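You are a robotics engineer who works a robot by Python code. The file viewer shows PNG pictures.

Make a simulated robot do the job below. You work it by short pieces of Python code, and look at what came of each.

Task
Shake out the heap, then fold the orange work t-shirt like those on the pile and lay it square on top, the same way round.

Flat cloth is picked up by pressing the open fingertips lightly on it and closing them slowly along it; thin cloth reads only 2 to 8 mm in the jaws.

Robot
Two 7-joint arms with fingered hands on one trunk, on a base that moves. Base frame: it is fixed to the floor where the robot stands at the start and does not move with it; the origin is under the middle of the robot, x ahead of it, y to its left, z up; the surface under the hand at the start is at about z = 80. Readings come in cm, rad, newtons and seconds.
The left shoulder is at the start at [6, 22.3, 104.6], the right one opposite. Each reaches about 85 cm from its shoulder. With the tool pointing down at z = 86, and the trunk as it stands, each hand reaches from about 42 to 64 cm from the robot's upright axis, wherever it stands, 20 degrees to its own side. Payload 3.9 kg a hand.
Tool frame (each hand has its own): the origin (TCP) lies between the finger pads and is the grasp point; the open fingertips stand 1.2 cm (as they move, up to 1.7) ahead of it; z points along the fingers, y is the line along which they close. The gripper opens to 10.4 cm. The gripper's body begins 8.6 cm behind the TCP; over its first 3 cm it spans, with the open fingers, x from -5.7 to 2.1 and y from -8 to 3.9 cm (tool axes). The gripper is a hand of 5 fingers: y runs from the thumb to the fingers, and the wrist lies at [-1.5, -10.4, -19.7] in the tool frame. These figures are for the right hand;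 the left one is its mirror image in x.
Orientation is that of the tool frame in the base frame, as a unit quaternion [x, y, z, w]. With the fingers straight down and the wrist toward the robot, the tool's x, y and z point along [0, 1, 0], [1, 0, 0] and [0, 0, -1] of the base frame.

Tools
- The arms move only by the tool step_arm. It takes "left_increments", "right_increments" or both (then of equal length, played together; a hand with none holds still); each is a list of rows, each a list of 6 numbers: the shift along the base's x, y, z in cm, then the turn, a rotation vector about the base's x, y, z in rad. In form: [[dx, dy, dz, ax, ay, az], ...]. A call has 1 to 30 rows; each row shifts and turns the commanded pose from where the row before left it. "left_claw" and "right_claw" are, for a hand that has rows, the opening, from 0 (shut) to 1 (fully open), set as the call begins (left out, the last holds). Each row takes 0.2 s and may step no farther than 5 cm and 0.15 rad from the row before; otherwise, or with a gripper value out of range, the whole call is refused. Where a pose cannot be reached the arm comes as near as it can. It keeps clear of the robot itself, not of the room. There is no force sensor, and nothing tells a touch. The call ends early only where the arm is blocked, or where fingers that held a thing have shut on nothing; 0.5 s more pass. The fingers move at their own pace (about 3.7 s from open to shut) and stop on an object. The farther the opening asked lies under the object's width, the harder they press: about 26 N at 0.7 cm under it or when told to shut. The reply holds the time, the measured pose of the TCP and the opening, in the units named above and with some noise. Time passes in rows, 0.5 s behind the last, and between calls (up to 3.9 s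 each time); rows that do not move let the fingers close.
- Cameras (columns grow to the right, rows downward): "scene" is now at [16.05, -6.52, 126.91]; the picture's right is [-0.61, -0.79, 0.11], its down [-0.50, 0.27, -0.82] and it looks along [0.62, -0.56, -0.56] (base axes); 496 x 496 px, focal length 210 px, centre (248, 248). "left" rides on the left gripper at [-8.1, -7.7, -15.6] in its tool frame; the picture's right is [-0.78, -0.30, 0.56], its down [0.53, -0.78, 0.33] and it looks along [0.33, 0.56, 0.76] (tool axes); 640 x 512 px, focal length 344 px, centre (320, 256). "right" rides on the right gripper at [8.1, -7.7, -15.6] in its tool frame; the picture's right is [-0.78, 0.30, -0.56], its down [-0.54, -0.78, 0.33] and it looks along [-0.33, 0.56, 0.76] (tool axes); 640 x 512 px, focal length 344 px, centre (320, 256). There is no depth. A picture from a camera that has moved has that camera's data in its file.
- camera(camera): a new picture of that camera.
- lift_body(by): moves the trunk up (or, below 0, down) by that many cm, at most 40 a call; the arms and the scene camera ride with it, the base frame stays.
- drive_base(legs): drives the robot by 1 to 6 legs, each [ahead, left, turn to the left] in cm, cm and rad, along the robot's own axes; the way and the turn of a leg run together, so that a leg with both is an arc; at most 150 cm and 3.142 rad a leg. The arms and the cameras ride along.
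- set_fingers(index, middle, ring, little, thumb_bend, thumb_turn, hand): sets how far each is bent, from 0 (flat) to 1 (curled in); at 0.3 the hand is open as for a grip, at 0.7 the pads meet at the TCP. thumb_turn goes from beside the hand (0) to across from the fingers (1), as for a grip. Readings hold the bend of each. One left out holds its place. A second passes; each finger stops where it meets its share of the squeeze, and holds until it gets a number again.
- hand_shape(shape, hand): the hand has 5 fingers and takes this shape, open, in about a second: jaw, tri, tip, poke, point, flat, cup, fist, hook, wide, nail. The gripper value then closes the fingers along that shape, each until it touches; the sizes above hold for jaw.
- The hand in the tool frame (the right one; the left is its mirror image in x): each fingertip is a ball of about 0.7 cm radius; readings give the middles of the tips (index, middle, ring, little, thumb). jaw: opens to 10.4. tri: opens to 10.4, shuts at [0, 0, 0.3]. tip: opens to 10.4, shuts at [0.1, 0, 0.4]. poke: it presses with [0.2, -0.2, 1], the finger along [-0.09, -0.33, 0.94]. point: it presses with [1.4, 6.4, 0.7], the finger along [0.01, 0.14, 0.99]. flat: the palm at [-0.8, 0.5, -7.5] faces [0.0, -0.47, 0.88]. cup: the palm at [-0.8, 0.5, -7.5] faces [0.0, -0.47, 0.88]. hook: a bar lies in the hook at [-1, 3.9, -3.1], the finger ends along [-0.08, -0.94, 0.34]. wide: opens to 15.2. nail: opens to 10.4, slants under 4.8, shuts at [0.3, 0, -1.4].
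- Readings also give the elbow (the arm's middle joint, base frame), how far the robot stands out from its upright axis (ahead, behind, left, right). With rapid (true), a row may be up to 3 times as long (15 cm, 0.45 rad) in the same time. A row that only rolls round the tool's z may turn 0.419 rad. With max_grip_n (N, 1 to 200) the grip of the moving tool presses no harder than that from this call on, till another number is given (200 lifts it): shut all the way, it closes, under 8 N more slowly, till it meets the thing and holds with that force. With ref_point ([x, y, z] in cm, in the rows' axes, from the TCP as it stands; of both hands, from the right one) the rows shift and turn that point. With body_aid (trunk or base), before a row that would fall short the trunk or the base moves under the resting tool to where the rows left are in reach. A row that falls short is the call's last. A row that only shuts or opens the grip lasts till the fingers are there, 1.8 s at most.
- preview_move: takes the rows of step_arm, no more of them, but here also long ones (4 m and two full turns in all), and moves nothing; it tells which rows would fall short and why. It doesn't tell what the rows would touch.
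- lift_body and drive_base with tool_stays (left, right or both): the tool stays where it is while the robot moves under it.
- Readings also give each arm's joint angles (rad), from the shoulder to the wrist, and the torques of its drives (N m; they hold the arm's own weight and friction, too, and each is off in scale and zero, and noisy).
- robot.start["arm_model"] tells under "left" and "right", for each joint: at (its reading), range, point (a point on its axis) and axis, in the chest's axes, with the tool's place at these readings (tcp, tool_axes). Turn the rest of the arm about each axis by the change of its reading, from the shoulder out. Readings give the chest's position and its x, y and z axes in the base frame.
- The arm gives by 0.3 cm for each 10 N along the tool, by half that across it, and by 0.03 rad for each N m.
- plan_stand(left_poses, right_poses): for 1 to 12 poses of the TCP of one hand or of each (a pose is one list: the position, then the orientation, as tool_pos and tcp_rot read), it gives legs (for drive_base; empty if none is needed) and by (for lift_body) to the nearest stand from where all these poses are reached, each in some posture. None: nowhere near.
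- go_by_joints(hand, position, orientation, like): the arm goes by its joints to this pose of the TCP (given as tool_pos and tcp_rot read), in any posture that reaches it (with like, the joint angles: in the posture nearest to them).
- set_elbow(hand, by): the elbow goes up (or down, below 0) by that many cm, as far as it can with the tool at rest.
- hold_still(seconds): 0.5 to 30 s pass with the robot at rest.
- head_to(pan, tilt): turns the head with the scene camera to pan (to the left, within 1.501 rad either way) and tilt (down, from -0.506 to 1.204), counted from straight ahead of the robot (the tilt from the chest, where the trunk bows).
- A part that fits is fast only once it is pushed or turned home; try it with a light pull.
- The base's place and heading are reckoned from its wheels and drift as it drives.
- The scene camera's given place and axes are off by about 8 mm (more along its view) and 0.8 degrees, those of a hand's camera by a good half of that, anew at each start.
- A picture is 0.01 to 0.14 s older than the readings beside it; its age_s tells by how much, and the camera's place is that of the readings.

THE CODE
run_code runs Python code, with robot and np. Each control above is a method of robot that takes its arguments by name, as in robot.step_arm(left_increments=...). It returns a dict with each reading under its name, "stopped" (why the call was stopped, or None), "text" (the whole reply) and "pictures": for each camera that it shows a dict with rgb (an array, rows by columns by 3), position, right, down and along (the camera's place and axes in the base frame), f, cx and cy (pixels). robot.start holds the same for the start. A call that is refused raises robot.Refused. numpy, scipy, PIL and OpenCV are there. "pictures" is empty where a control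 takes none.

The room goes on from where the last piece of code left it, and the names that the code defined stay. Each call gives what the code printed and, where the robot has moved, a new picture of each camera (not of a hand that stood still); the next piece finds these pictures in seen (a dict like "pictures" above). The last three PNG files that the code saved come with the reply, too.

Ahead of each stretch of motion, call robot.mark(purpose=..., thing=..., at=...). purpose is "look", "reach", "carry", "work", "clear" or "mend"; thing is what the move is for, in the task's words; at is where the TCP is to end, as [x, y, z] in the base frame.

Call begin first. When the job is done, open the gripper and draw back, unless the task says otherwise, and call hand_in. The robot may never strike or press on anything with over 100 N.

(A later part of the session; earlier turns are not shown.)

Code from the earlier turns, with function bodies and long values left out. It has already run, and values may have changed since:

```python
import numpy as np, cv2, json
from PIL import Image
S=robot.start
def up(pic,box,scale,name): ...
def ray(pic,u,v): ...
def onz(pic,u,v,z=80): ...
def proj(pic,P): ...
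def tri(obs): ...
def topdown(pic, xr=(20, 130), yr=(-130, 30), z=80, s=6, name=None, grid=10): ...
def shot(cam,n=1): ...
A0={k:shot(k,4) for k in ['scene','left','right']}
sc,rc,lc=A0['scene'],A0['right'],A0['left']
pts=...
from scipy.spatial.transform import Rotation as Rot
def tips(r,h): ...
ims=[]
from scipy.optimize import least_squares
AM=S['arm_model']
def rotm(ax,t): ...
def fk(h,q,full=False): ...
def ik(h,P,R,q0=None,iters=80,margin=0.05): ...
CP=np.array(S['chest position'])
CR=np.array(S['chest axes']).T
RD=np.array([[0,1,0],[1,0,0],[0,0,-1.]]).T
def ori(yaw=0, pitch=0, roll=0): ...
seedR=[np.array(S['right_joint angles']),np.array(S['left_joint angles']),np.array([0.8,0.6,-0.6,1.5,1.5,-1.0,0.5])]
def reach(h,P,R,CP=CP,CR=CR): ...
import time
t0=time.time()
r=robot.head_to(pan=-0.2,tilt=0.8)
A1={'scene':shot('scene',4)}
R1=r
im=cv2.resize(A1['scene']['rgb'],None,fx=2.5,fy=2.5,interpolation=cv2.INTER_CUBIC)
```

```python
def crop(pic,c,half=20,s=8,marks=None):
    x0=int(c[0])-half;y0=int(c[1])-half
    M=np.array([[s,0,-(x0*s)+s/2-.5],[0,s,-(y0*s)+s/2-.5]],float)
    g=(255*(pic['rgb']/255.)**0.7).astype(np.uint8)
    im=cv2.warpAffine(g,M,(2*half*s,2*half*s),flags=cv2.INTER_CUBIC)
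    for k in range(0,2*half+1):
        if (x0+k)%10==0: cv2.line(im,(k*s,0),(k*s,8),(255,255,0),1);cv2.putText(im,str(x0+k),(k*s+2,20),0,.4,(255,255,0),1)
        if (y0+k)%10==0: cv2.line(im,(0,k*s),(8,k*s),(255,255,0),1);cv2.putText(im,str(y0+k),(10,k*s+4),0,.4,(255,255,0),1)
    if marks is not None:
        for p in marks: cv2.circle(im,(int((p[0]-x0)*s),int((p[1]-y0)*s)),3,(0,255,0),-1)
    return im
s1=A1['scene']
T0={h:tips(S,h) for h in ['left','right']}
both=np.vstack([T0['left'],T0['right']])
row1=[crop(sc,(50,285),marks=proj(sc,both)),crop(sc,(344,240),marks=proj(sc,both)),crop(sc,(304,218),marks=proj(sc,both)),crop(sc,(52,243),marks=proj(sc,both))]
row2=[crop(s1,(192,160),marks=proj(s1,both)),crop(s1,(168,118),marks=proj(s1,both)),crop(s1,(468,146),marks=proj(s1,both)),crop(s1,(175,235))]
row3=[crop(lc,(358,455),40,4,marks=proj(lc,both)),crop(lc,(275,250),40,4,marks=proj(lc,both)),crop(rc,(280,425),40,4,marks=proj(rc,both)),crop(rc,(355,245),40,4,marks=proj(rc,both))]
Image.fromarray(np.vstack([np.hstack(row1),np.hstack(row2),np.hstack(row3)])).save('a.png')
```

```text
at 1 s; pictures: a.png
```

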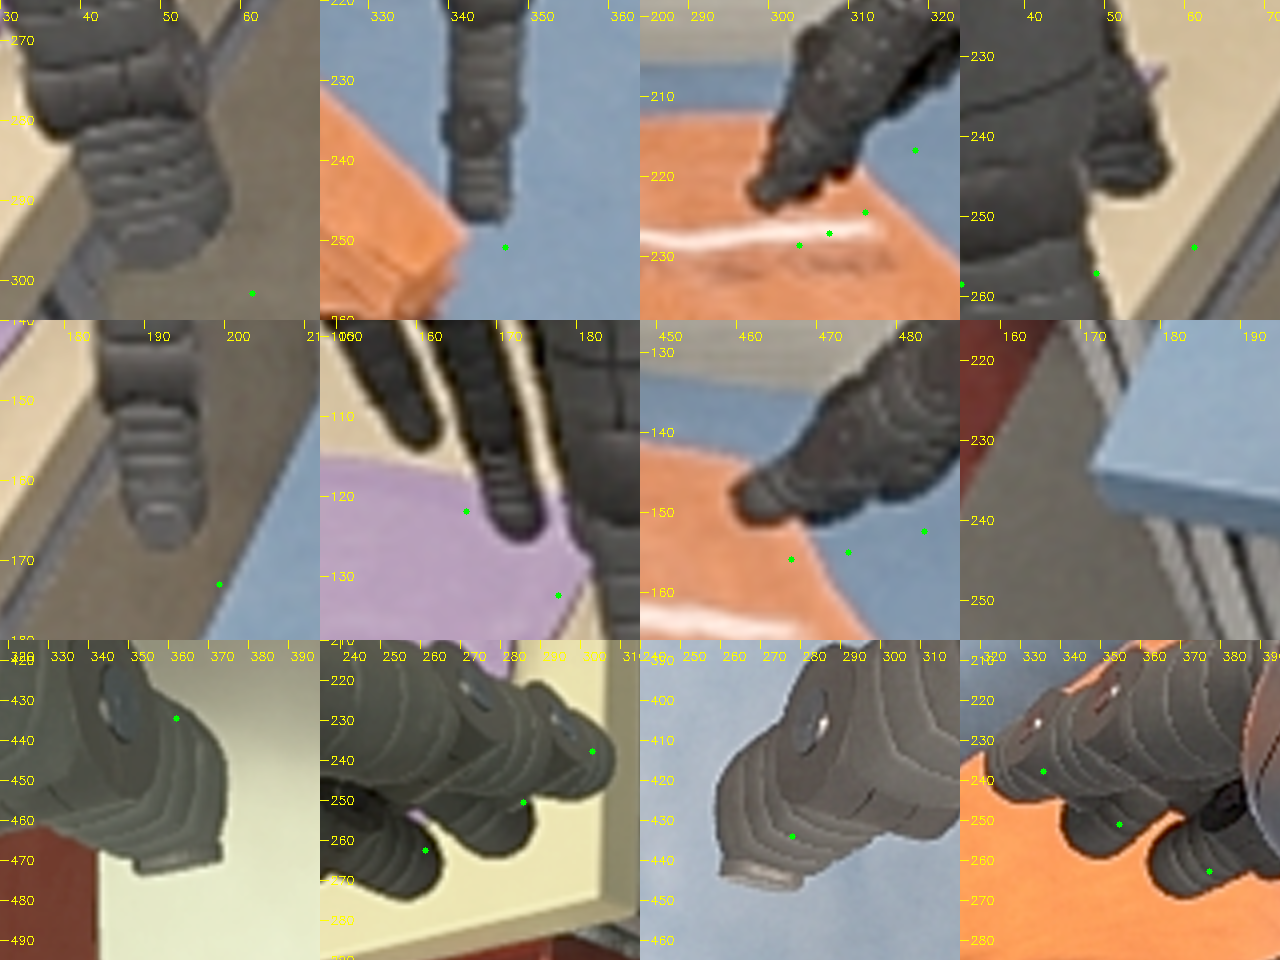

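```python
from scipy.ndimage import map_coordinates
def edgepts(pic,p0,p1,n=12,w=4):
    img=pic['rgb'].astype(float);p0=np.array(p0,float);p1=np.array(p1,float)
    d=(p1-p0)/np.linalg.norm(p1-p0);nn=np.array([-d[1],d[0]]);out=[]
    ts=np.arange(-w,w+.01,.25)
    for f in np.linspace(0,1,n):
        c=p0+f*(p1-p0);prof=0
        for k in (-2,-1,0,1,2):
            q=c+k*d+ts[:,None]*nn
            prof=prof+np.stack([map_coordinates(img[...,ch],[q[:,1]-.5,q[:,0]-.5],order=3,mode='nearest',prefilter=False) for ch in range(3)],1)
        g=np.linalg.norm(np.gradient(prof,axis=0),axis=1);i=g[2:-2].argmax()+2
        out.append(c+ts[i]*nn)
    return np.array(out)
# lines: 0 near,1 left,2 far,3 right
L=[('sc',1,edgepts(sc,(44,367),(114,213))),('sc',2,edgepts(sc,(125,207),(300,206))),('sc',3,edgepts(sc,(360,209),(480,283))),
   ('s1',1,edgepts(s1,(175,228),(232,110))),('s1',2,edgepts(s1,(242,106),(470,134))),
   ('lc',1,edgepts(lc,(369,380),(353,10))),('lc',0,edgepts(lc,(378,389),(630,387))),
   ('rc',2,edgepts(rc,(315,5),(440,183))),('rc',0,edgepts(rc,(4,285),(205,506)))]
PIC={'sc':('scene',sc),'s1':('scene',s1),'lc':('left',lc),'rc':('right',rc)}
FT=[('sc',T0['left'][4],(49.5,291.5)),('sc',T0['right'][4],(344,244)),('sc',T0['right'][0],(300.3,221.5)),('sc',T0['left'][0],(53.5,243)),
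 ('s1',T0['left'][4],(192.3,163.5)),('s1',T0['left'][2],(172.3,122.5)),('s1',T0['left'][3],(160.3,111)),('s1',T0['right'][0],(462.3,148.3)),
 ('lc',T0['left'][4],(359,452)),('lc',T0['left'][0],(296,239)),('lc',T0['left'][1],(278,253)),('lc',T0['left'][2],(254,263)),
 ('rc',T0['right'][4],(273,428)),('rc',T0['right'][0],(332.5,234)),('rc',T0['right'][1],(351.5,248)),('rc',T0['right'][2],(374,259))]
COR=[('sc',0,(39,376.5)),('s1',0,(171.5,233.5)),('sc',3,(487,287))]
FE=[[('sc',251.6,212),('rc',406,172.9),('s1',381.5,131.5)],[('sc',272,253.6),('rc',297.3,251.6),('s1',393,188.5)],[('sc',294,262.6),('rc',302.9,312.9),('s1',417.5,206)],[('sc',342.4,250),('rc',421.6,419.6)],
    [('sc',163,296),('lc',550,221),('s1',265,203.5)]]
def corr(pic,c):
    R=np.stack([pic['right'],pic['down'],pic['along']],1);U,_,V=np.linalg.svd(R);R=U@V
    R2=R@Rot.from_rotvec(c[3:6]).as_matrix()
    p=dict(pic);p['position']=np.array(pic['position'])+R@c[:3];p['right'],p['down'],p['along']=R2[:,0],R2[:,1],R2[:,2]
    if len(c)>6:p['f']=pic['f']*(1+c[6])
    return p
def tcorners(t):
    x,y,th,W,D,z=t;n=np.array([np.cos(th),np.sin(th),0]);u=np.array([np.sin(th),-np.cos(th),0]);O=np.array([x,y,z])
    return np.array([O,O+D*n,O+D*n+W*u,O+W*u])
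def lineres(p,A,B,uv):
    nrm=np.cross(A-p['position'],B-p['position']);nrm/=np.linalg.norm(nrm)
    d=p['along']+np.outer((uv[:,0]-p['cx'])/p['f'],p['right'])+np.outer((uv[:,1]-p['cy'])/p['f'],p['down'])
    return (d@nrm)*p['f']/np.hypot(nrm@p['right'],nrm@p['down'])
LE={0:(0,3),1:(0,1),2:(1,2),3:(2,3)}
def res(x,verbose=False):
    C={'scene':x[0:6],'left':x[6:12],'right':x[12:18]};t=x[18:24];F=x[24:].reshape(-1,3)
    pc={k:corr(p,C[c]) for k,(c,p) in PIC.items()};K=tcorners(t);r=[]
    r+=list(x[0:3]/0.9)+list(x[3:6]/0.014)+list(x[6:9]/.5)+list(x[9:12]/.008)+list(x[12:15]/.5)+list(x[15:18]/.008)+[(t[5]-80)/1.0]
    for k,l,uv in L:
        e=lineres(pc[k],K[LE[l][0]],K[LE[l][1]],uv);r+=list(e/1.0)
        if verbose:print(k,l,e.round(1))
    for k,P,uv in FT:
        e=proj(pc[k],P)-uv;r+=list(e/(1.2 if k[0]=='s' else 3))
        if verbose:print('ft',k,e.round(1))
    for k,i,uv in COR:
        e=proj(pc[k],K[i])-uv;r+=list(e/.7)
        if verbose:print('cor',k,e.round(1))
    for P,obs in zip(F,FE):
        for k,u,v in obs:
            e=proj(pc[k],P)-(u,v);r+=list(e/1.0)
            if verbose:print('fe',k,P.round(1),e.round(1))
    return np.array(r)
x0=np.r_[np.zeros(18),50.5,8.4,-.368,133,75,80,np.array([tri([(PIC[k][1],u,v) for k,u,v in o])[0] for o in FE]).ravel()]
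sol=least_squares(res,x0,loss='soft_l1');x=sol.x;res(x,True)
print(x[:18].reshape(3,6).round(3),x[18:24].round(3))
print(np.sqrt(np.diag(np.linalg.inv(sol.jac.T@sol.jac)))[:24].round(3))
```

```text
sc 1 [-0.4 -0.3 -0.2 -0.4 -0.3 -0.2 -0.1  0.   0.1 -0.1  0.   0.1]
sc 2 [-0.2 -0.4 -0.   0.1  0.2 -0.  -0.2 -0.1  0.   0.1  0.2  0.3]
sc 3 [ 0.1  0.1  0.   0.   0.  -0.  -0.3 -0.  -0.1 -0.3 -0.1 -0.1]
s1 1 [ 0.1  0.  -0.1 -0.1  0.1  0.  -0.  -0.1  0.1  0.3  0.2  0.2]
s1 2 [ 0.1  0.  -0.1  0.  -0.1 -0.2  0.2  0.  -0.1  0.  -0.1 -0.5]
lc 1 [ 0.4  0.4  0.3 -0.2  0.1 -0.3  0.  -0.2 -0.1 -0.3 -0.2 -0.1]
lc 0 [-0.5 -0.6 -0.6 -1.  -0.9  0.6  0.7  0.3  0.4  0.4  0.3  0.1]
rc 2 [ 0.1  0.3 -0.  -0.1  0.2  0.1  0.1  0.  -0.  -0.  -0.1 -0.1]
rc 0 [ 0.3 -0.1  0.  -0.1 -0.2 -2.5  0.4  0.3  0.1  0.  -0.1  0.1]
ft sc [ 1.3 -0.8]
ft sc [-1.1  0.9]
ft sc [-0.2  1.2]
ft sc [-0.9  1. ]
ft s1 [ 0.2 -1.2]
ft s1 [-0.5 -0.6]
ft s1 [-0.5 -0.4]
ft s1 [1.9 0.6]
ft lc [-1.  -0.9]
ft lc [1.3 0.2]
ft lc [ 1.4 -0.6]
ft lc [-0.1  2.1]
ft rc [ 1.7 -1.1]
ft rc [-0.8  1.5]
ft rc [-0.8  0.5]
ft rc [-1.2  1.2]
cor sc [-0.2 -0.3]
cor s1 [-0.3 -0.1]
cor sc [ 0.2 -0.3]
fe sc [ 80.6 -65.9  85.3] [0.1 0.6]
fe rc [ 80.6 -65.9  85.3] [ 0.2 -0.2]
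fe s1 [ 80.6 -65.9  85.3] [0.1 0.2]
fe sc [ 52.5 -52.7  85. ] [0.7 0.4]
fe rc [ 52.5 -52.7  85. ] [ 0.1 -0.2]
fe s1 [ 52.5 -52.7  85. ] [-0.1 -0. ]
fe sc [ 46.1 -56.8  84. ] [0.1 0.3]
fe rc [ 46.1 -56.8  84. ] [ 0. -0.]
fe s1 [ 46.1 -56.8  84. ] [ 0.  -0.2]
fe sc [ 41.1 -77.3  85.5] [-0.5 -0.2]
fe rc [ 41.1 -77.3  85.5] [0.  0.2]
fe sc [ 57.7 -17.4  79.8] [0.7 0.5]
fe lc [ 57.7 -17.4  79.8] [ 0.1 -0. ]
fe s1 [ 57.7 -17.4  79.8] [-1.8 -0.7]
[[ 8.600e-01  1.004e+00  3.290e-01 -1.100e-02  4.000e-03 -8.000e-03]
 [ 2.730e-01 -3.280e-01  1.045e+00 -9.000e-03  1.000e-03 -0.000e+00]
 [ 1.360e-01  3.760e-01 -3.000e-01  9.000e-03  5.000e-03  4.000e-03]] [ 50.675   8.253  -0.374 134.892  73.909  79.874]
[0.181 0.158 0.114 0.003 0.003 0.002 0.149 0.196 0.247 0.008 0.005 0.003
 0.145 0.16  0.227 0.004 0.004 0.003 0.209 0.177 0.003 0.998 0.725 0.335]
at 1 s; pictures: none, as the robot has not moved
```

```python
CAL={'scene':x[0:6].copy(),'left':x[6:12].copy(),'right':x[12:18].copy()}
TAB={'O':np.array([x[18],x[19],0.]),'th':x[20]}
def RT(): return rotm([0,0,1],TAB['th'])
def toT(P): return (np.asarray(P,float)-TAB['O'])@RT()
def toB(P): return np.asarray(P,float)@RT().T+TAB['O']
def cT(pic,cam):
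    p=corr(pic,CAL[cam]);p['position']=toT(p['position'])
    for k in ('right','down','along'):p[k]=p[k]@RT()
    return p
def look(cam,n=3): return cT(shot(cam,n),cam)
def topdown(pic,xr=(-10,80),yr=(-100,10),z=80,s=10,name=None,grid=10):
    H=int((xr[1]-xr[0])*s);W=int((yr[1]-yr[0])*s)
    X=xr[1]-(np.arange(H)+.5)/s;Y=yr[1]-(np.arange(W)+.5)/s
    P=np.stack([np.repeat(X[:,None],W,1),np.repeat(Y[None],H,0),np.full((H,W),float(z))],-1)
    uv=proj(pic,P).astype(np.float32)-.5
    w=(P-pic['position'])@pic['along'];uv[w<=0]=-9
    im=np.ascontiguousarray(cv2.remap(pic['rgb'],uv[...,0],uv[...,1],cv2.INTER_CUBIC))
    if grid:
        ov=im.copy()
        xs=range(int(np.ceil(xr[0]/grid))*grid,int(xr[1])+1,grid);ys=range(int(np.ceil(yr[0]/grid))*grid,int(yr[1])+1,grid)
        for x in xs: r=int((xr[1]-x)*s);cv2.line(ov,(0,r),(W,r),(255,255,255),1)
        for y in ys: c=int((yr[1]-y)*s);cv2.line(ov,(c,0),(c,H),(255,255,255),1)
        im=cv2.addWeighted(im,.7,ov,.3,0)
        for x in xs: cv2.putText(im,str(x),(2,int((xr[1]-x)*s)-2),0,.45,(255,255,0),1)
        for y in ys: cv2.putText(im,str(y),(int((yr[1]-y)*s)+2,12),0,.45,(255,255,0),1)
    if name: Image.fromarray(im).save(name)
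    return im
scT,s1T,lcT,rcT=cT(sc,'scene'),cT(s1,'scene'),cT(lc,'left'),cT(rc,'right')
a=topdown(scT,(10,65),(-95,-45),85,12,grid=5);b=topdown(s1T,(10,65),(-95,-45),85,12,grid=5)
Image.fromarray(np.hstack([a,b])).save('a.png')
ims=[topdown(p,(5,45),(-50,-10),84,14,grid=5) for p in (lcT,rcT,s1T,scT)]
Image.fromarray(np.vstack([np.hstack(ims[:2]),np.hstack(ims[2:])])).save('b.png')
topdown(s1T,(-70,40),(-100,50),0,7,'c.png')
print('robot',toT([0,0.28,0]),'L',toT(S['left_tool_pos']),'R',toT(S['right_tool_pos']))
print(toT(x[24:].reshape(-1,3)).round(1))
for z in (70,72,75): print('drawer corner',z,onz(s1T,75,309,z))
print('leg foot',onz(s1T,215,317,0),'nose',onz(s1T,238,358,28))
```

```text
robot [-44.25283445 -25.94608907   0.        ] L [  2.27336041  -8.86546287 103.99      ] R [  7.81407418 -58.15126297 103.37      ]
[[ 55.  -58.1  85.3]
 [ 23.9 -56.   85. ]
 [ 19.5 -62.2  84. ]
 [ 22.4 -83.1  85.5]
 [ 15.9 -21.3  79.8]]
drawer corner 70 [-20.15518214  19.24105673  70.        ]
drawer corner 72 [-20.4856792   17.63334422  72.        ]
drawer corner 75 [-20.98142479  15.22177546  75.        ]
leg foot [ 2.07690979 -3.44938362  0.        ] nose [-18.93492372 -21.22280874  28.        ]
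at 1 s; pictures: a.png, b.png, c.png
```

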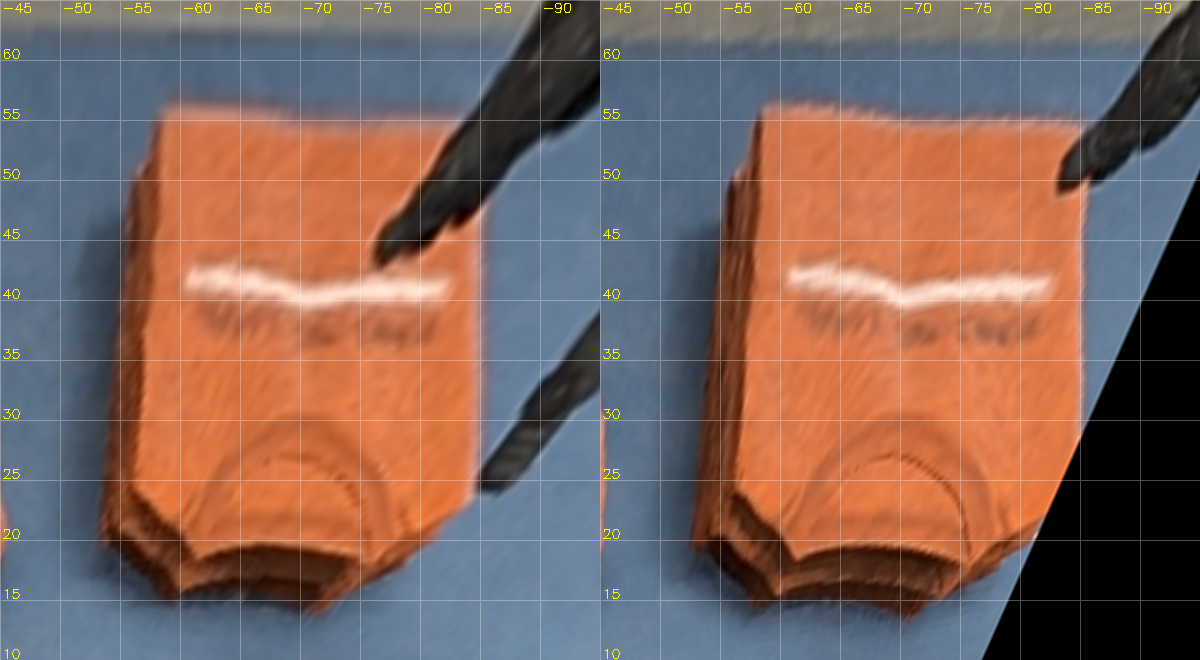

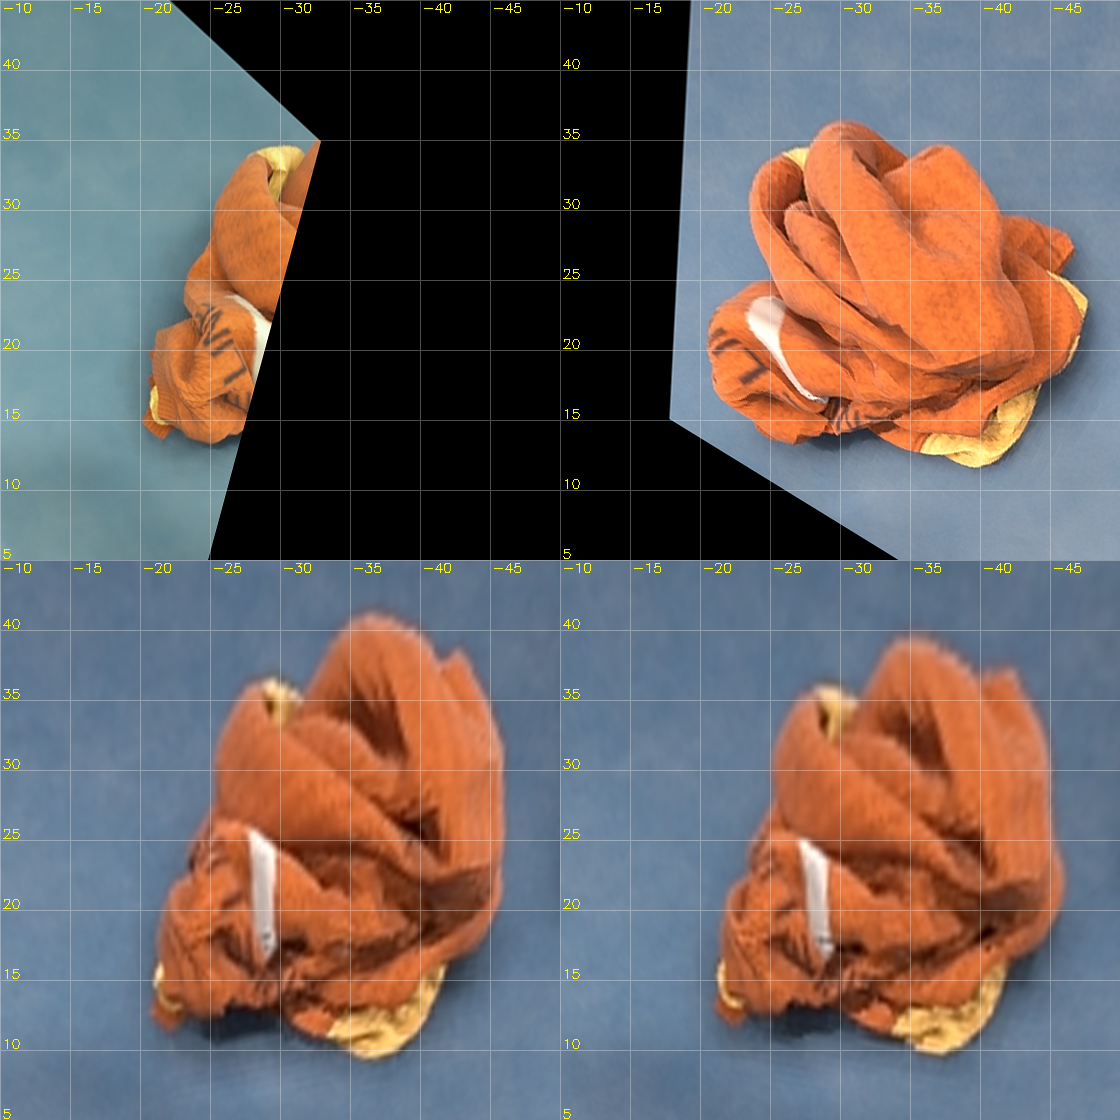

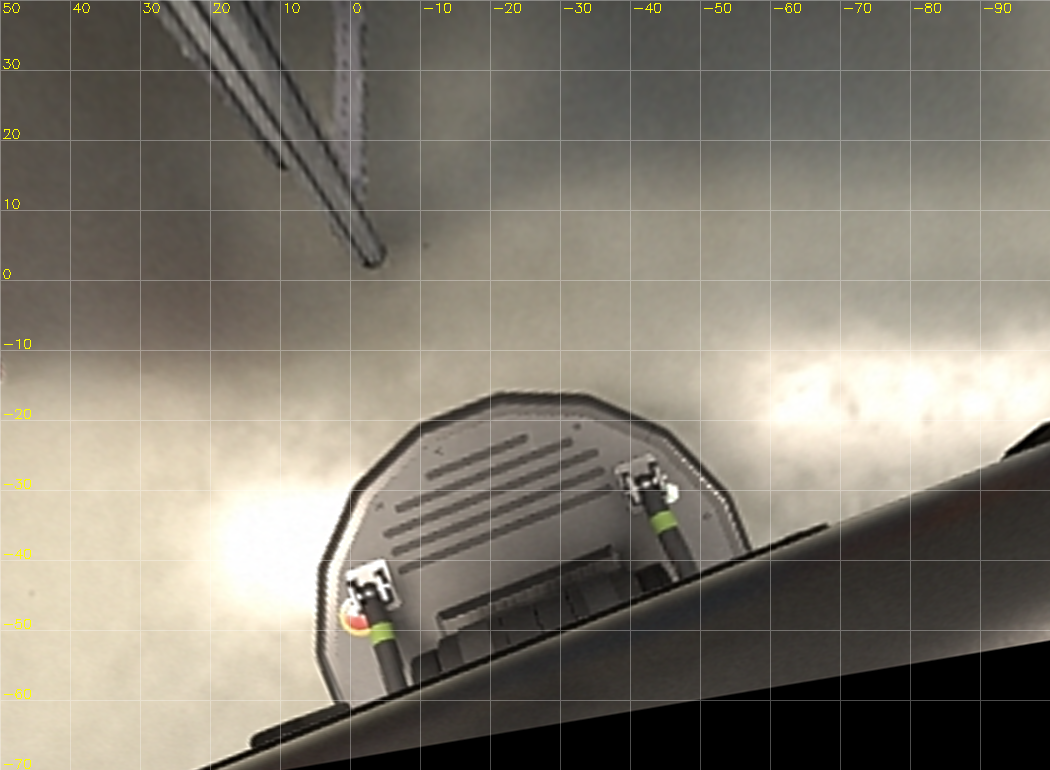

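```python
LAST={'r':R1}
def upd(r):
    LAST['r']=r;return r
def pose(h,r=None):
    r=r or LAST['r']
    return toT(r[h+'_tool_pos']),RT().T@Rot.from_quat(r[h+'_tcp_rot']).as_matrix()
def status(r=None):
    r=r or LAST['r']
    for h in ('left','right'):
        p,R=pose(h,r);e=Rot.from_matrix(R@RD.T).as_euler('ZYX');
        print(h,p.round(2),'yaw,pitch,roll',(e*[1,-1,1]).round(2),'open',r[h+'_opening'],'q',r[h+'_joint angles'],'elbow',toT(r[h+'_elbow']).round(0))
    b=r['robot x, y, heading'];print('t',r['t'],'base',toT([b[0],b[1],0])[:2].round(1),round(b[2]-TAB['th'],3),'trunk',r['trunk travel left (down, up)'],'out',r['stands out'],'stopped',r['stopped'])
def drive_to(X,Y,th=0,**kw):
    b=LAST['r']['robot x, y, heading'];g=toB([X,Y,0]);w=TAB['th']+th-b[2]
    d=rotm([0,0,1],-b[2])@(g-[b[0],b[1],0])
    if abs(w)>1e-4:
        M=np.array([[np.sin(w),-(1-np.cos(w))],[1-np.cos(w),np.sin(w)]])/w;v=np.linalg.solve(M,d[:2])
    else: v=d[:2]
    return upd(robot.drive_base(legs=[[float(v[0]),float(v[1]),float(w)]],**kw))
def mark(purpose,thing,at): robot.mark(purpose=purpose,thing=thing,at=[round(float(v),1) for v in toB(at)])
mark('reach','heap',[19.5,-31,104])
r=drive_to(-30,-30)
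r=upd(robot.head_to(pan=0,tilt=0.62))
status()
B={k:look(k) for k in ('scene','left','right')}
ims=[topdown(B[k],(-10,80),(-100,10),80,6) for k in B]
Image.fromarray(np.hstack(ims)).save('a.png')
```

```text
left [ 19.55 -31.01 104.  ] yaw,pitch,roll [ 0. -0.  0.] open 10.36 q [2.112, 0.3, -1.379, 1.737, 1.325, -1.716, 1.393] elbow [  6.  -0. 116.]
right [  6.73 -78.96 103.38] yaw,pitch,roll [ 0.   -0.01  0.  ] open 10.36 q [0.955, 2.07, -0.471, 1.934, 1.963, -1.134, 0.117] elbow [-33. -82. 116.]
t 4.7 base [-29.8 -30.3] 0.0 trunk [-17.1, 22.1] out [57.0, 43.0, 36.0, 58.0] stopped None
at 5 s; pictures: scene, right, left, a.png
```

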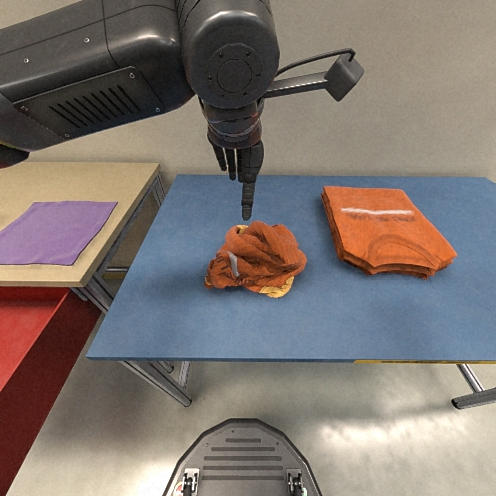

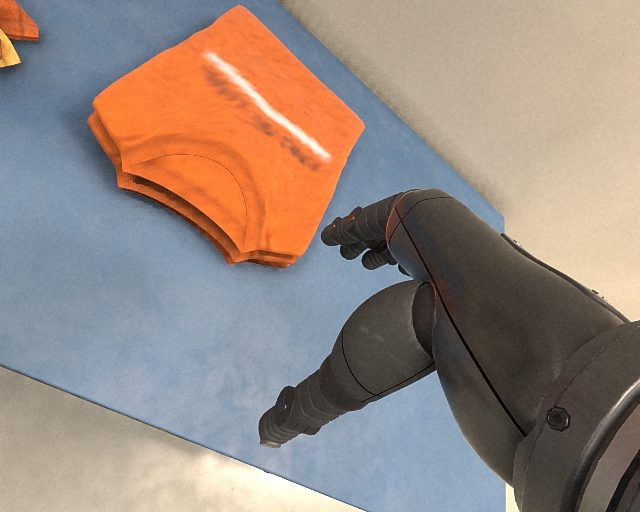

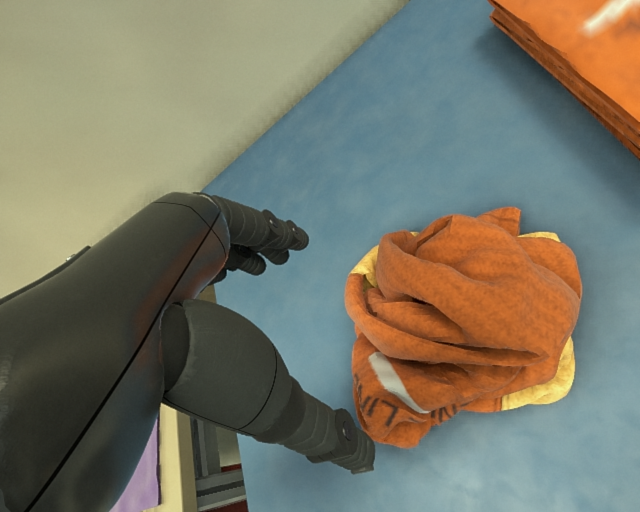

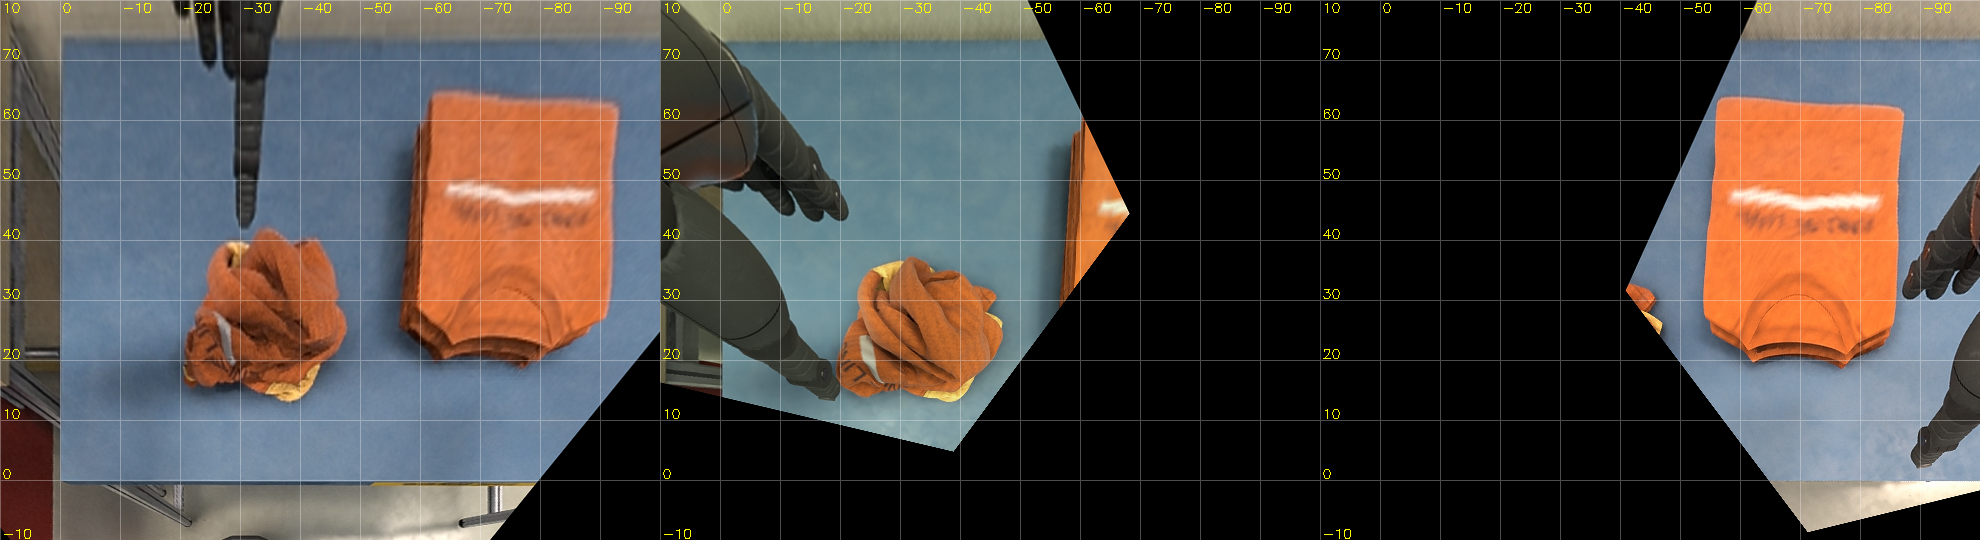

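```python
print('L corner',tri([(lcT,625,155),(rcT,83.6,52.6)]))
print('L foot end',tri([(lcT,607.5,170),(rcT,64,42)]))
pr={'farleft':((324,186),(240,5)),'farright':((402,189),(365,124)),'lsh':((343.5,250),(93,103)),'rsh':((457,255),(303,253)),'lneck':((373,267),(123,171)),'rneck':((437,270),(243,252))}
PILE={}
for k,(a,b) in pr.items():
    PILE[k]=tri([(B['scene'],*a),(B['right'],*b)]);print(k,PILE[k])
def view(pic,box,scale,name=None,marks=None,step=20,gamma=1):
    x0,y0,x1,y1=box
    M=np.array([[scale,0,-(x0*scale)+scale/2-.5],[0,scale,-(y0*scale)+scale/2-.5]],float)
    g=pic['rgb'] if gamma==1 else (255*(pic['rgb']/255.)**gamma).astype(np.uint8)
    im=cv2.warpAffine(g,M,(int((x1-x0)*scale),int((y1-y0)*scale)),flags=cv2.INTER_CUBIC)
    for u in range((x0//step+1)*step,x1,step):
        c=int((u-x0)*scale);cv2.line(im,(c,0),(c,8),(255,255,0),1);cv2.putText(im,str(u),(c+2,20),0,.4,(255,255,0),1)
    for v in range((y0//step+1)*step,y1,step):
        c=int((v-y0)*scale);cv2.line(im,(0,c),(8,c),(255,255,0),1);cv2.putText(im,str(v),(10,c+4),0,.4,(255,255,0),1)
    if marks is not None:
        for i,p in enumerate(proj(pic,np.array(marks,float))):
            q=(int((p[0]-x0)*scale),int((p[1]-y0)*scale));cv2.circle(im,q,3,(0,255,0),-1);cv2.putText(im,str(i),(q[0]+4,q[1]-3),0,.4,(0,255,0),1)
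    if name: Image.fromarray(im).save(name)
    return im
view(B['scene'],(195,210,315,310),9,'a.png',gamma=.8)
view(B['left'],(330,190,600,460),4,'b.png',gamma=.8)
view(B['right'],(70,0,380,280),3.5,'c.png',gamma=1.3)
```

```text
L corner (array([ 17.08, -26.88,  86.73]), array([0.01, 0.01]))
L foot end (array([ 16.11, -25.53,  86.78]), array([0.04, 0.04]))
farleft (array([ 54.59, -58.35,  85.48]), array([0.22, 0.22]))
farright (array([ 52.23, -84.61,  86.07]), array([0.08, 0.08]))
lsh (array([ 24.09, -56.13,  84.63]), array([0.25, 0.25]))
rsh (array([ 22.26, -83.43,  85.57]), array([0.12, 0.12]))
lneck (array([ 19.56, -62.29,  83.67]), array([0.06, 0.06]))
rneck (array([ 18.61, -77.11,  84.14]), array([0.12, 0.12]))
at 5 s; pictures: a.png, b.png, c.png
```

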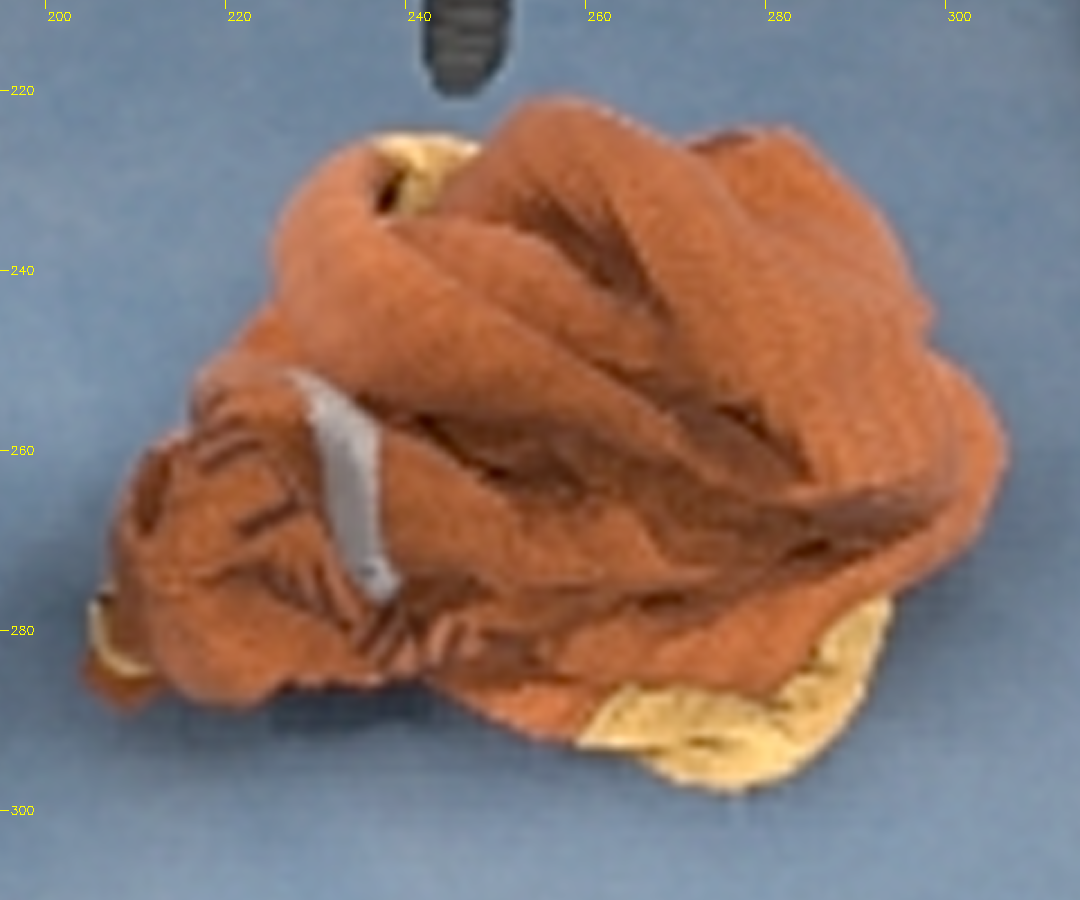

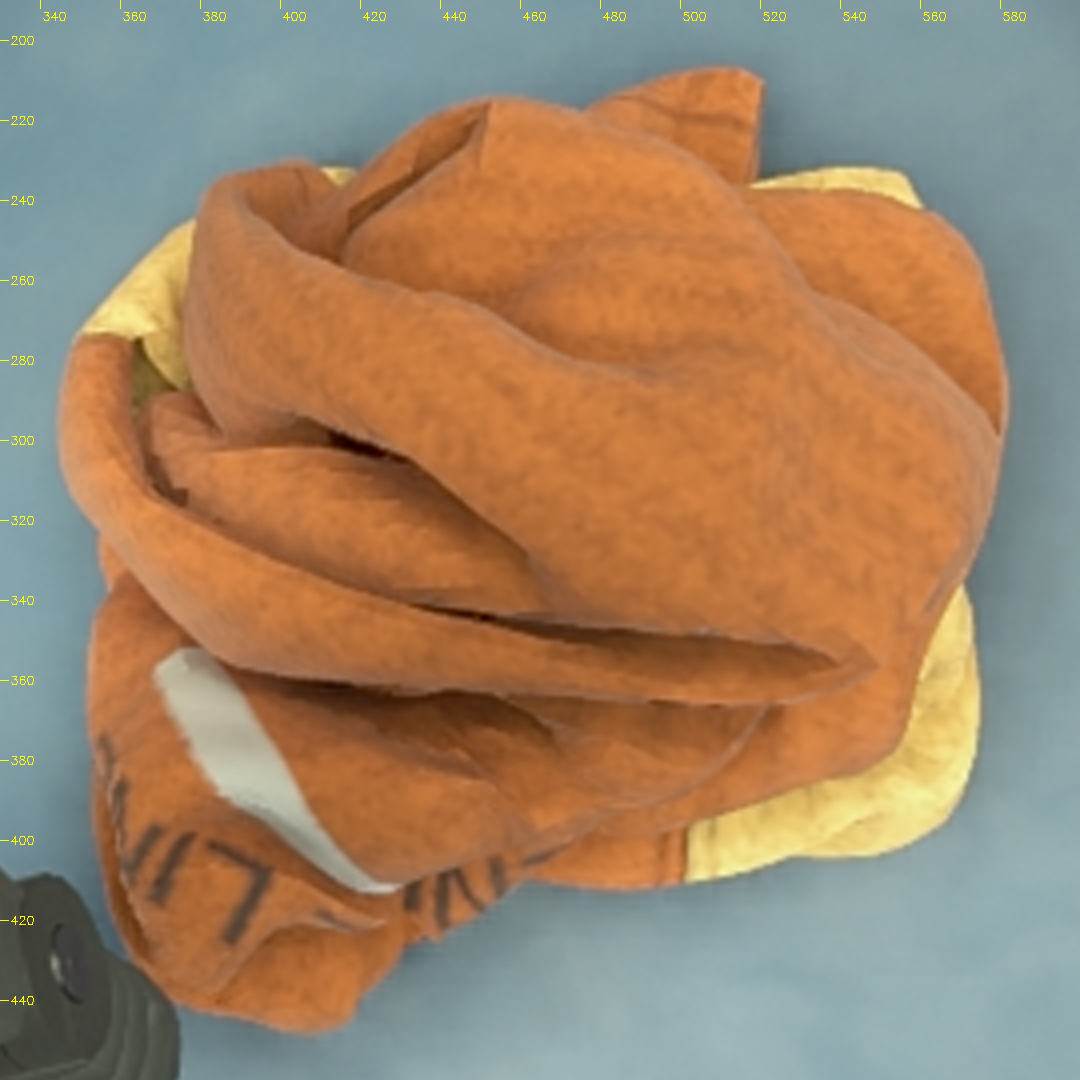

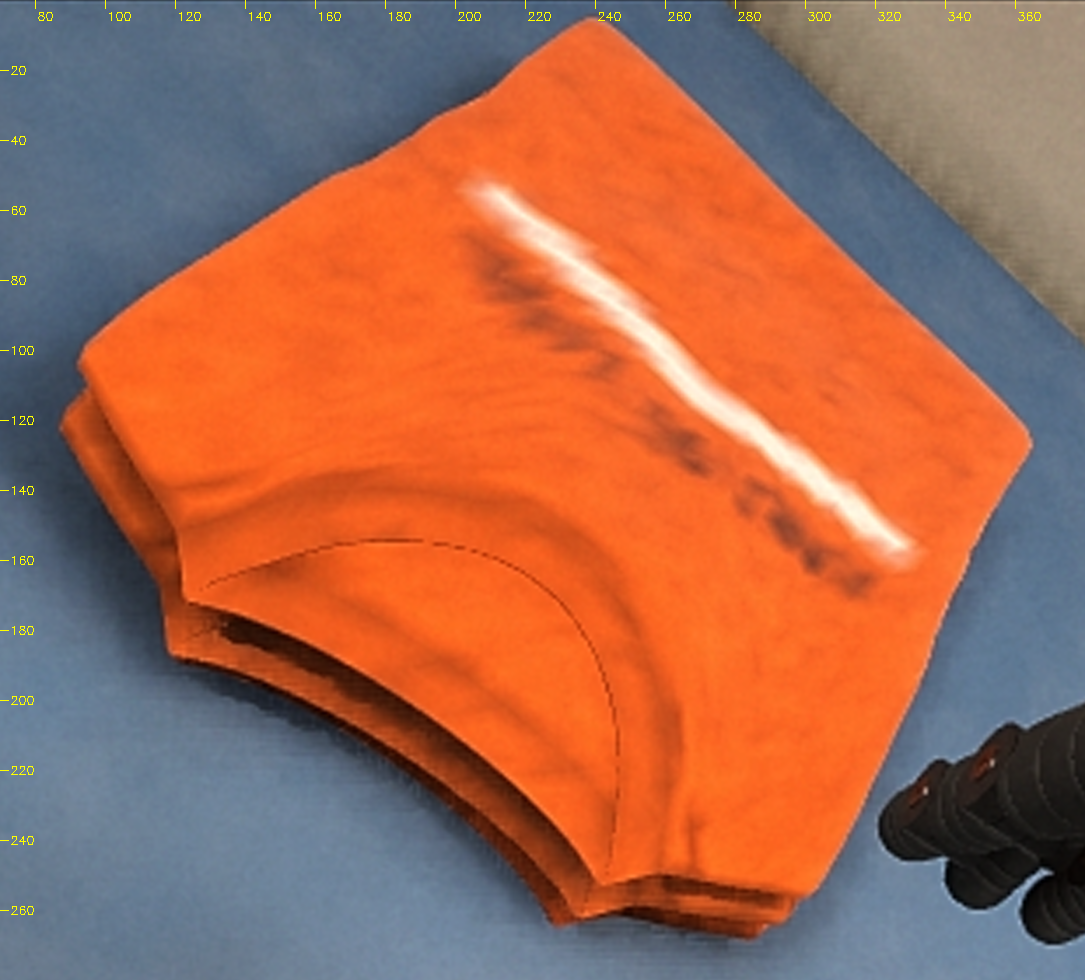

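```python
from scipy.spatial.transform import Slerp
CMD={}
def cur(h):
    p,R=pose(h)
    if h in CMD and np.linalg.norm(CMD[h][0]-p)<1.5: return CMD[h]
    return p,R
def path(h,wps,smooth=True):
    """wps: list of (pos,R or None) in table frame -> function of s in [0,len(wps)]"""
    p,R=cur(h);Ps=[p];Rs=[R]
    for w in wps:
        Ps.append(np.array(w[0],float) if w[0] is not None else Ps[-1]);Rs.append(w[1] if len(w)>1 and w[1] is not None else Rs[-1])
    Ps=np.array(Ps);sl=Slerp(np.arange(len(Ps)),Rot.from_matrix(np.array(Rs)))
    if smooth and len(Ps)>2:
        from scipy.interpolate import PchipInterpolator
        f=PchipInterpolator(np.arange(len(Ps)),Ps)
    else: f=lambda s:np.stack([np.interp(s,np.arange(len(Ps)),Ps[:,i]) for i in range(3)],-1)
    return f,sl,len(wps)
def plan(left=None,right=None,v=4.0,w=0.13,smooth=True,ease=True):
    H={h:path(h,wp,smooth) for h,wp in (('left',left),('right',right)) if wp}
    n=list(H.values())[0][2];assert all(x[2]==n for x in H.values())
    s=np.linspace(0,n,200*n+1);vv=np.broadcast_to(v,(n,))[np.minimum(s[:-1].astype(int),n-1)]
    dt=np.zeros(len(s)-1)+1e-6
    for f,sl,_ in H.values():
        P=f(s);Q=sl(s)
        dt=np.maximum(dt,np.linalg.norm(np.diff(P,axis=0),axis=1)/vv);dt=np.maximum(dt,(Q[1:]*Q[:-1].inv()).magnitude()/w)
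    T=np.r_[0,np.cumsum(dt)]
    N=max(1,int(np.ceil(T[-1]+(1.0 if ease and T[-1]>2 else 0))));wt=np.ones(N)
    if ease and T[-1]>2: wt[0]=wt[-1]=.5
    si=np.clip(np.interp(np.r_[0,np.cumsum(wt)]/wt.sum()*T[-1],T,s),0,n)
    out={}
    for h,(f,sl,_) in H.items():
        P=f(si);Q=sl(si)
        out[h]=(np.hstack([np.diff(P,axis=0)@RT().T,(Q[1:]*Q[:-1].inv()).as_rotvec()@RT().T]),P,Q.as_matrix())
    return out
def preview(pl):
    N=len(list(pl.values())[0][0]);k=int(np.ceil(N/30));kw={}
    for h,(rows,P,Q) in pl.items():
        idx=np.r_[np.arange(0,N,k),N];P=P[idx];Q=Rot.from_matrix(Q[idx])
        kw[h+'_increments']=np.hstack([np.diff(P,axis=0)@RT().T,(Q[1:]*Q[:-1].inv()).as_rotvec()@RT().T]).round(5).tolist()
    r=robot.preview_move(**kw);print('preview:',r['text']);return r
def run(pl,lc=None,rc=None,**kw):
    N=len(list(pl.values())[0][0])
    for i in range(0,N,30):
        a={h+'_increments':x[0][i:i+30].round(5).tolist() for h,x in pl.items()}
        if lc is not None and 'left' in pl:a['left_claw']=lc
        if rc is not None and 'right' in pl:a['right_claw']=rc
        r=upd(robot.step_arm(**a,**kw))
        if r['stopped']:
            print('STOPPED',r['stopped']);CMD.clear();return r
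    for h,x in pl.items():
        CMD[h]=(x[1][-1],x[2][-1])
        e=np.linalg.norm(pose(h)[0]-x[1][-1])
        if e>0.6:print(h,'off by',(pose(h)[0]-x[1][-1]).round(2))
    return r
def move(left=None,right=None,lc=None,rc=None,v=4.0,w=0.13,smooth=True,**kw):
    return run(plan(left,right,v,w,smooth),lc,rc,**kw)
def grip(lc=None,rc=None,n=3,**kw):
    a={}
    if lc is not None:a.update(left_increments=[[0]*6]*n,left_claw=lc)
    if rc is not None:a.update(right_increments=[[0]*6]*n,right_claw=rc)
    return upd(robot.step_arm(**a,**kw))
pl=plan(left=[([18.3,-22.4,94],ori()),([18.3,-22.4,81.8],ori())],v=[4,2.5])
preview(pl)
mark('reach','heap (collar of the t-shirt)',[18.3,-22.4,81.8])
r=run(pl);status();print(r['left_joint torques'])
```

```text
preview: every row is in reach
left fingertips at the last pose, as now bent (base frame): [[64.7, -21.8, 81.6], [65.4, -20.3, 81.5], [66.1, -18.7, 81.9], [66.4, -17.2, 83.8], [54.0, -17.0, 81.7]]
left [ 18.25 -22.34  81.92] yaw,pitch,roll [ 0. -0.  0.] open 10.36 q [1.723, 0.613, -1.642, 2.121, 0.864, -1.485, 1.56] elbow [  4.   9. 104.]
right [  6.73 -78.95 103.38] yaw,pitch,roll [ 0.   -0.01  0.  ] open 10.36 q [0.956, 2.07, -0.473, 1.932, 1.965, -1.136, 0.115] elbow [-33. -82. 116.]
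t 7.7 base [-29.8 -30.3] 0.0 trunk [-17.1, 22.1] out [56.0, 43.0, 46.0, 58.0] stopped None
[14.34, -0.24, 5.88, -0.99, -0.66, -0.15, -0.1]
at 8 s; pictures: scene, left
```

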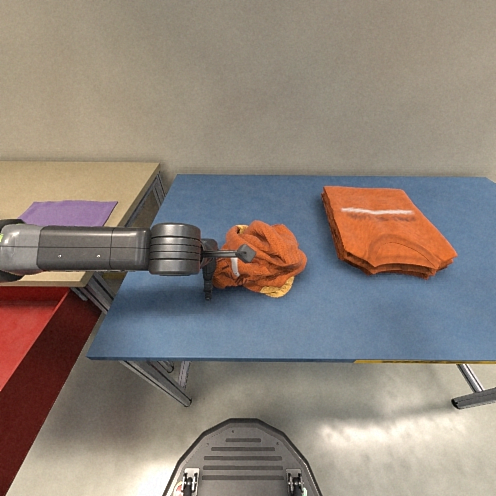

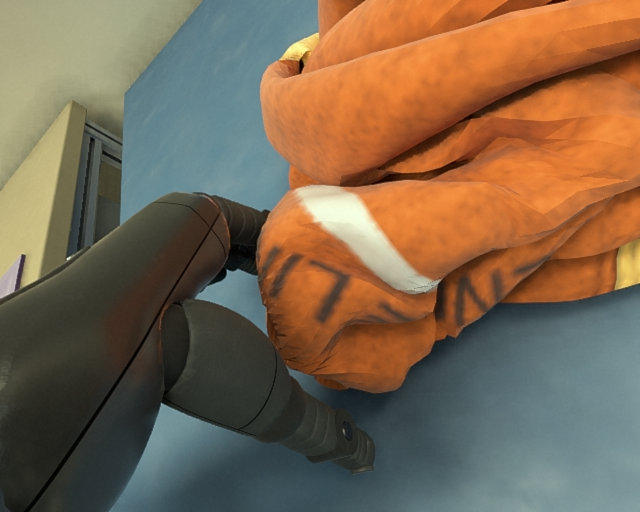

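```python
r=grip(lc=0,n=2);status();print(r['left_joint torques'],r['left_fingertips'])
```

```text
left [ 18.24 -22.31  81.98] yaw,pitch,roll [0. 0. 0.] open 0.0 q [1.724, 0.613, -1.642, 2.121, 0.866, -1.485, 1.56] elbow [  4.   9. 104.]
right [  6.72 -78.94 103.39] yaw,pitch,roll [ 0. -0.  0.] open 10.36 q [0.956, 2.07, -0.473, 1.932, 1.965, -1.136, 0.115] elbow [-33. -82. 116.]
t 12.1 base [-29.8 -30.4] 0.0 trunk [-17.1, 22.1] out [53.0, 43.0, 46.0, 58.0] stopped None
[13.47, -0.27, 5.37, -0.92, -0.52, 0.03, -0.07] [[-0.68, 0.44, 0.49], [0.74, 0.31, 0.41], [2.7, -0.07, 0.07], [4.4, 0.19, -1.26], [-0.13, -1.08, 0.41]]
at 12 s; pictures: scene, left
```

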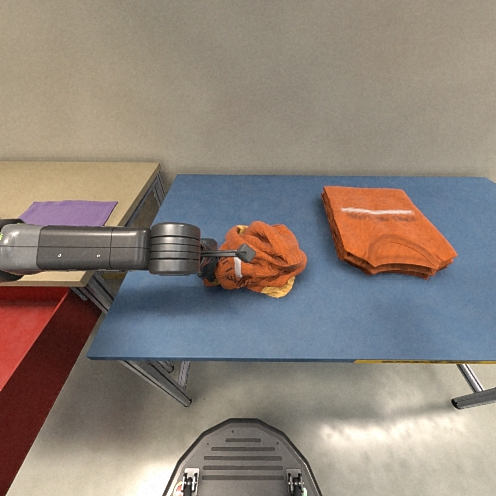

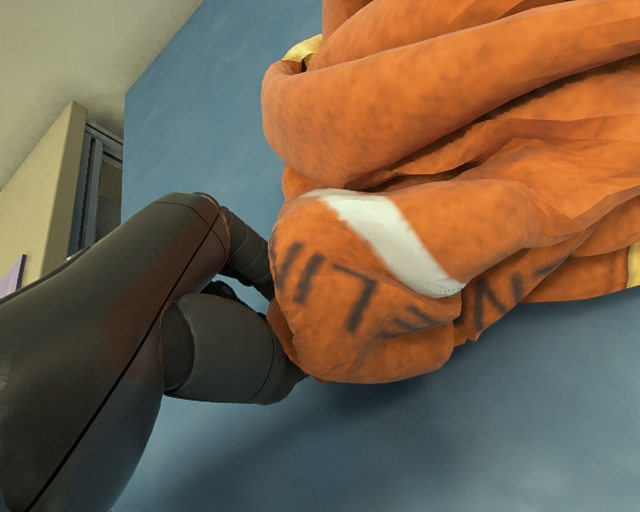

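```python
mark('work','heap (lift to shake it out)',[20,-26,104])
r=move(left=[([18.3,-22.4,88],ori()),([20,-26,104],ori(0,0.2))],v=[2,3.5]);status();print(r['left_fingertips'])
```

```text
left [ 19.93 -25.87 104.04] yaw,pitch,roll [0.  0.2 0. ] open 0.0 q [2.107, 0.48, -1.396, 1.986, 1.152, -1.684, 1.447] elbow [  4.   5. 115.]
right [  6.73 -78.94 103.39] yaw,pitch,roll [ 0.   -0.01  0.  ] open 10.36 q [0.956, 2.07, -0.471, 1.932, 1.965, -1.136, 0.115] elbow [-33. -82. 116.]
t 15.3 base [-29.8 -30.4] 0.0 trunk [-17.1, 22.1] out [54.0, 43.0, 42.0, 58.0] stopped None
[[-0.72, 0.54, 0.44], [0.65, 0.26, 0.39], [2.7, -0.07, 0.07], [4.29, 0.19, -1.2], [-0.13, -1.08, 0.41]]
at 15 s; pictures: scene, left
```

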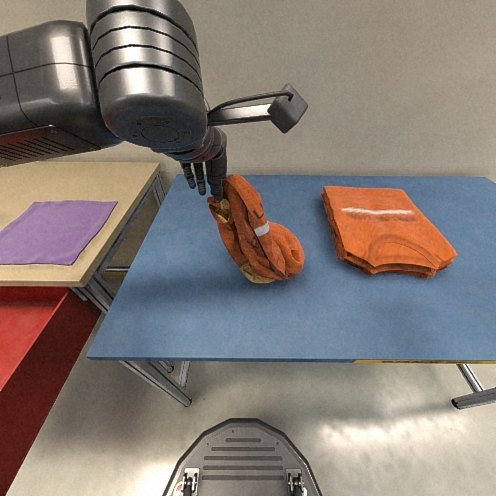

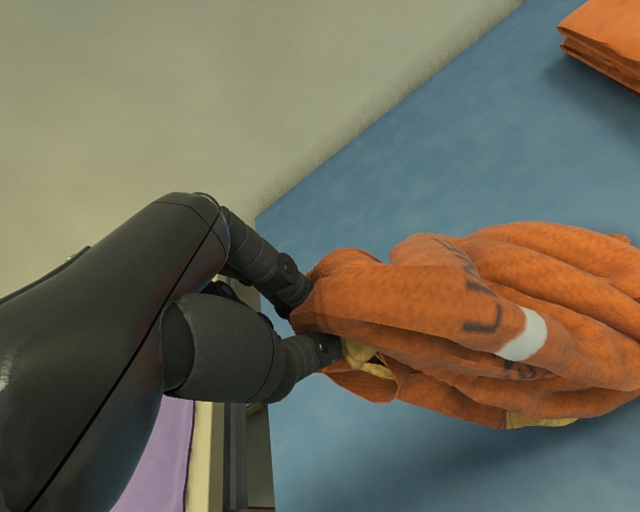

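```python
mark('work','heap (lift to shake it out)',[24,-28,158])
r=upd(robot.lift_body(by=21));CMD.clear();status();print(r['chest position'],r['chest axes'])
pl=plan(left=[([24,-28,156],ori(0,1.0))],v=4)
preview(pl)
```

```text
left [ 19.91 -25.9  125.03] yaw,pitch,roll [0.  0.2 0. ] open 0.0 q [1.557, 0.353, -1.03, 1.84, 0.812, -1.873, 1.14] elbow [  2.   2. 127.]
right [  6.74 -78.97 124.34] yaw,pitch,roll [ 0.   -0.01  0.  ] open 10.36 q [0.731, 1.738, -0.26, 1.834, 1.693, -1.365, 0.222] elbow [-31. -85. 132.]
t 18.7 base [-29.8 -30.4] 0.0 trunk [-38.1, 1.1] out [54.0, 31.0, 39.0, 61.0] stopped None
[8.93, -8.13, 126.49] [[0.9311, -0.3647, -0.0017], [0.3647, 0.9311, 0.002], [0.0009, -0.0025, 1.0]]
preview: every row is in reach
left fingertips at the last pose, as now bent (base frame): [[63.2, -27.5, 156.2], [63.5, -26.1, 156.1], [63.7, -24.0, 156.0], [63.5, -22.3, 156.9], [62.5, -26.6, 154.9]]
at 19 s; pictures: scene, right, left
```

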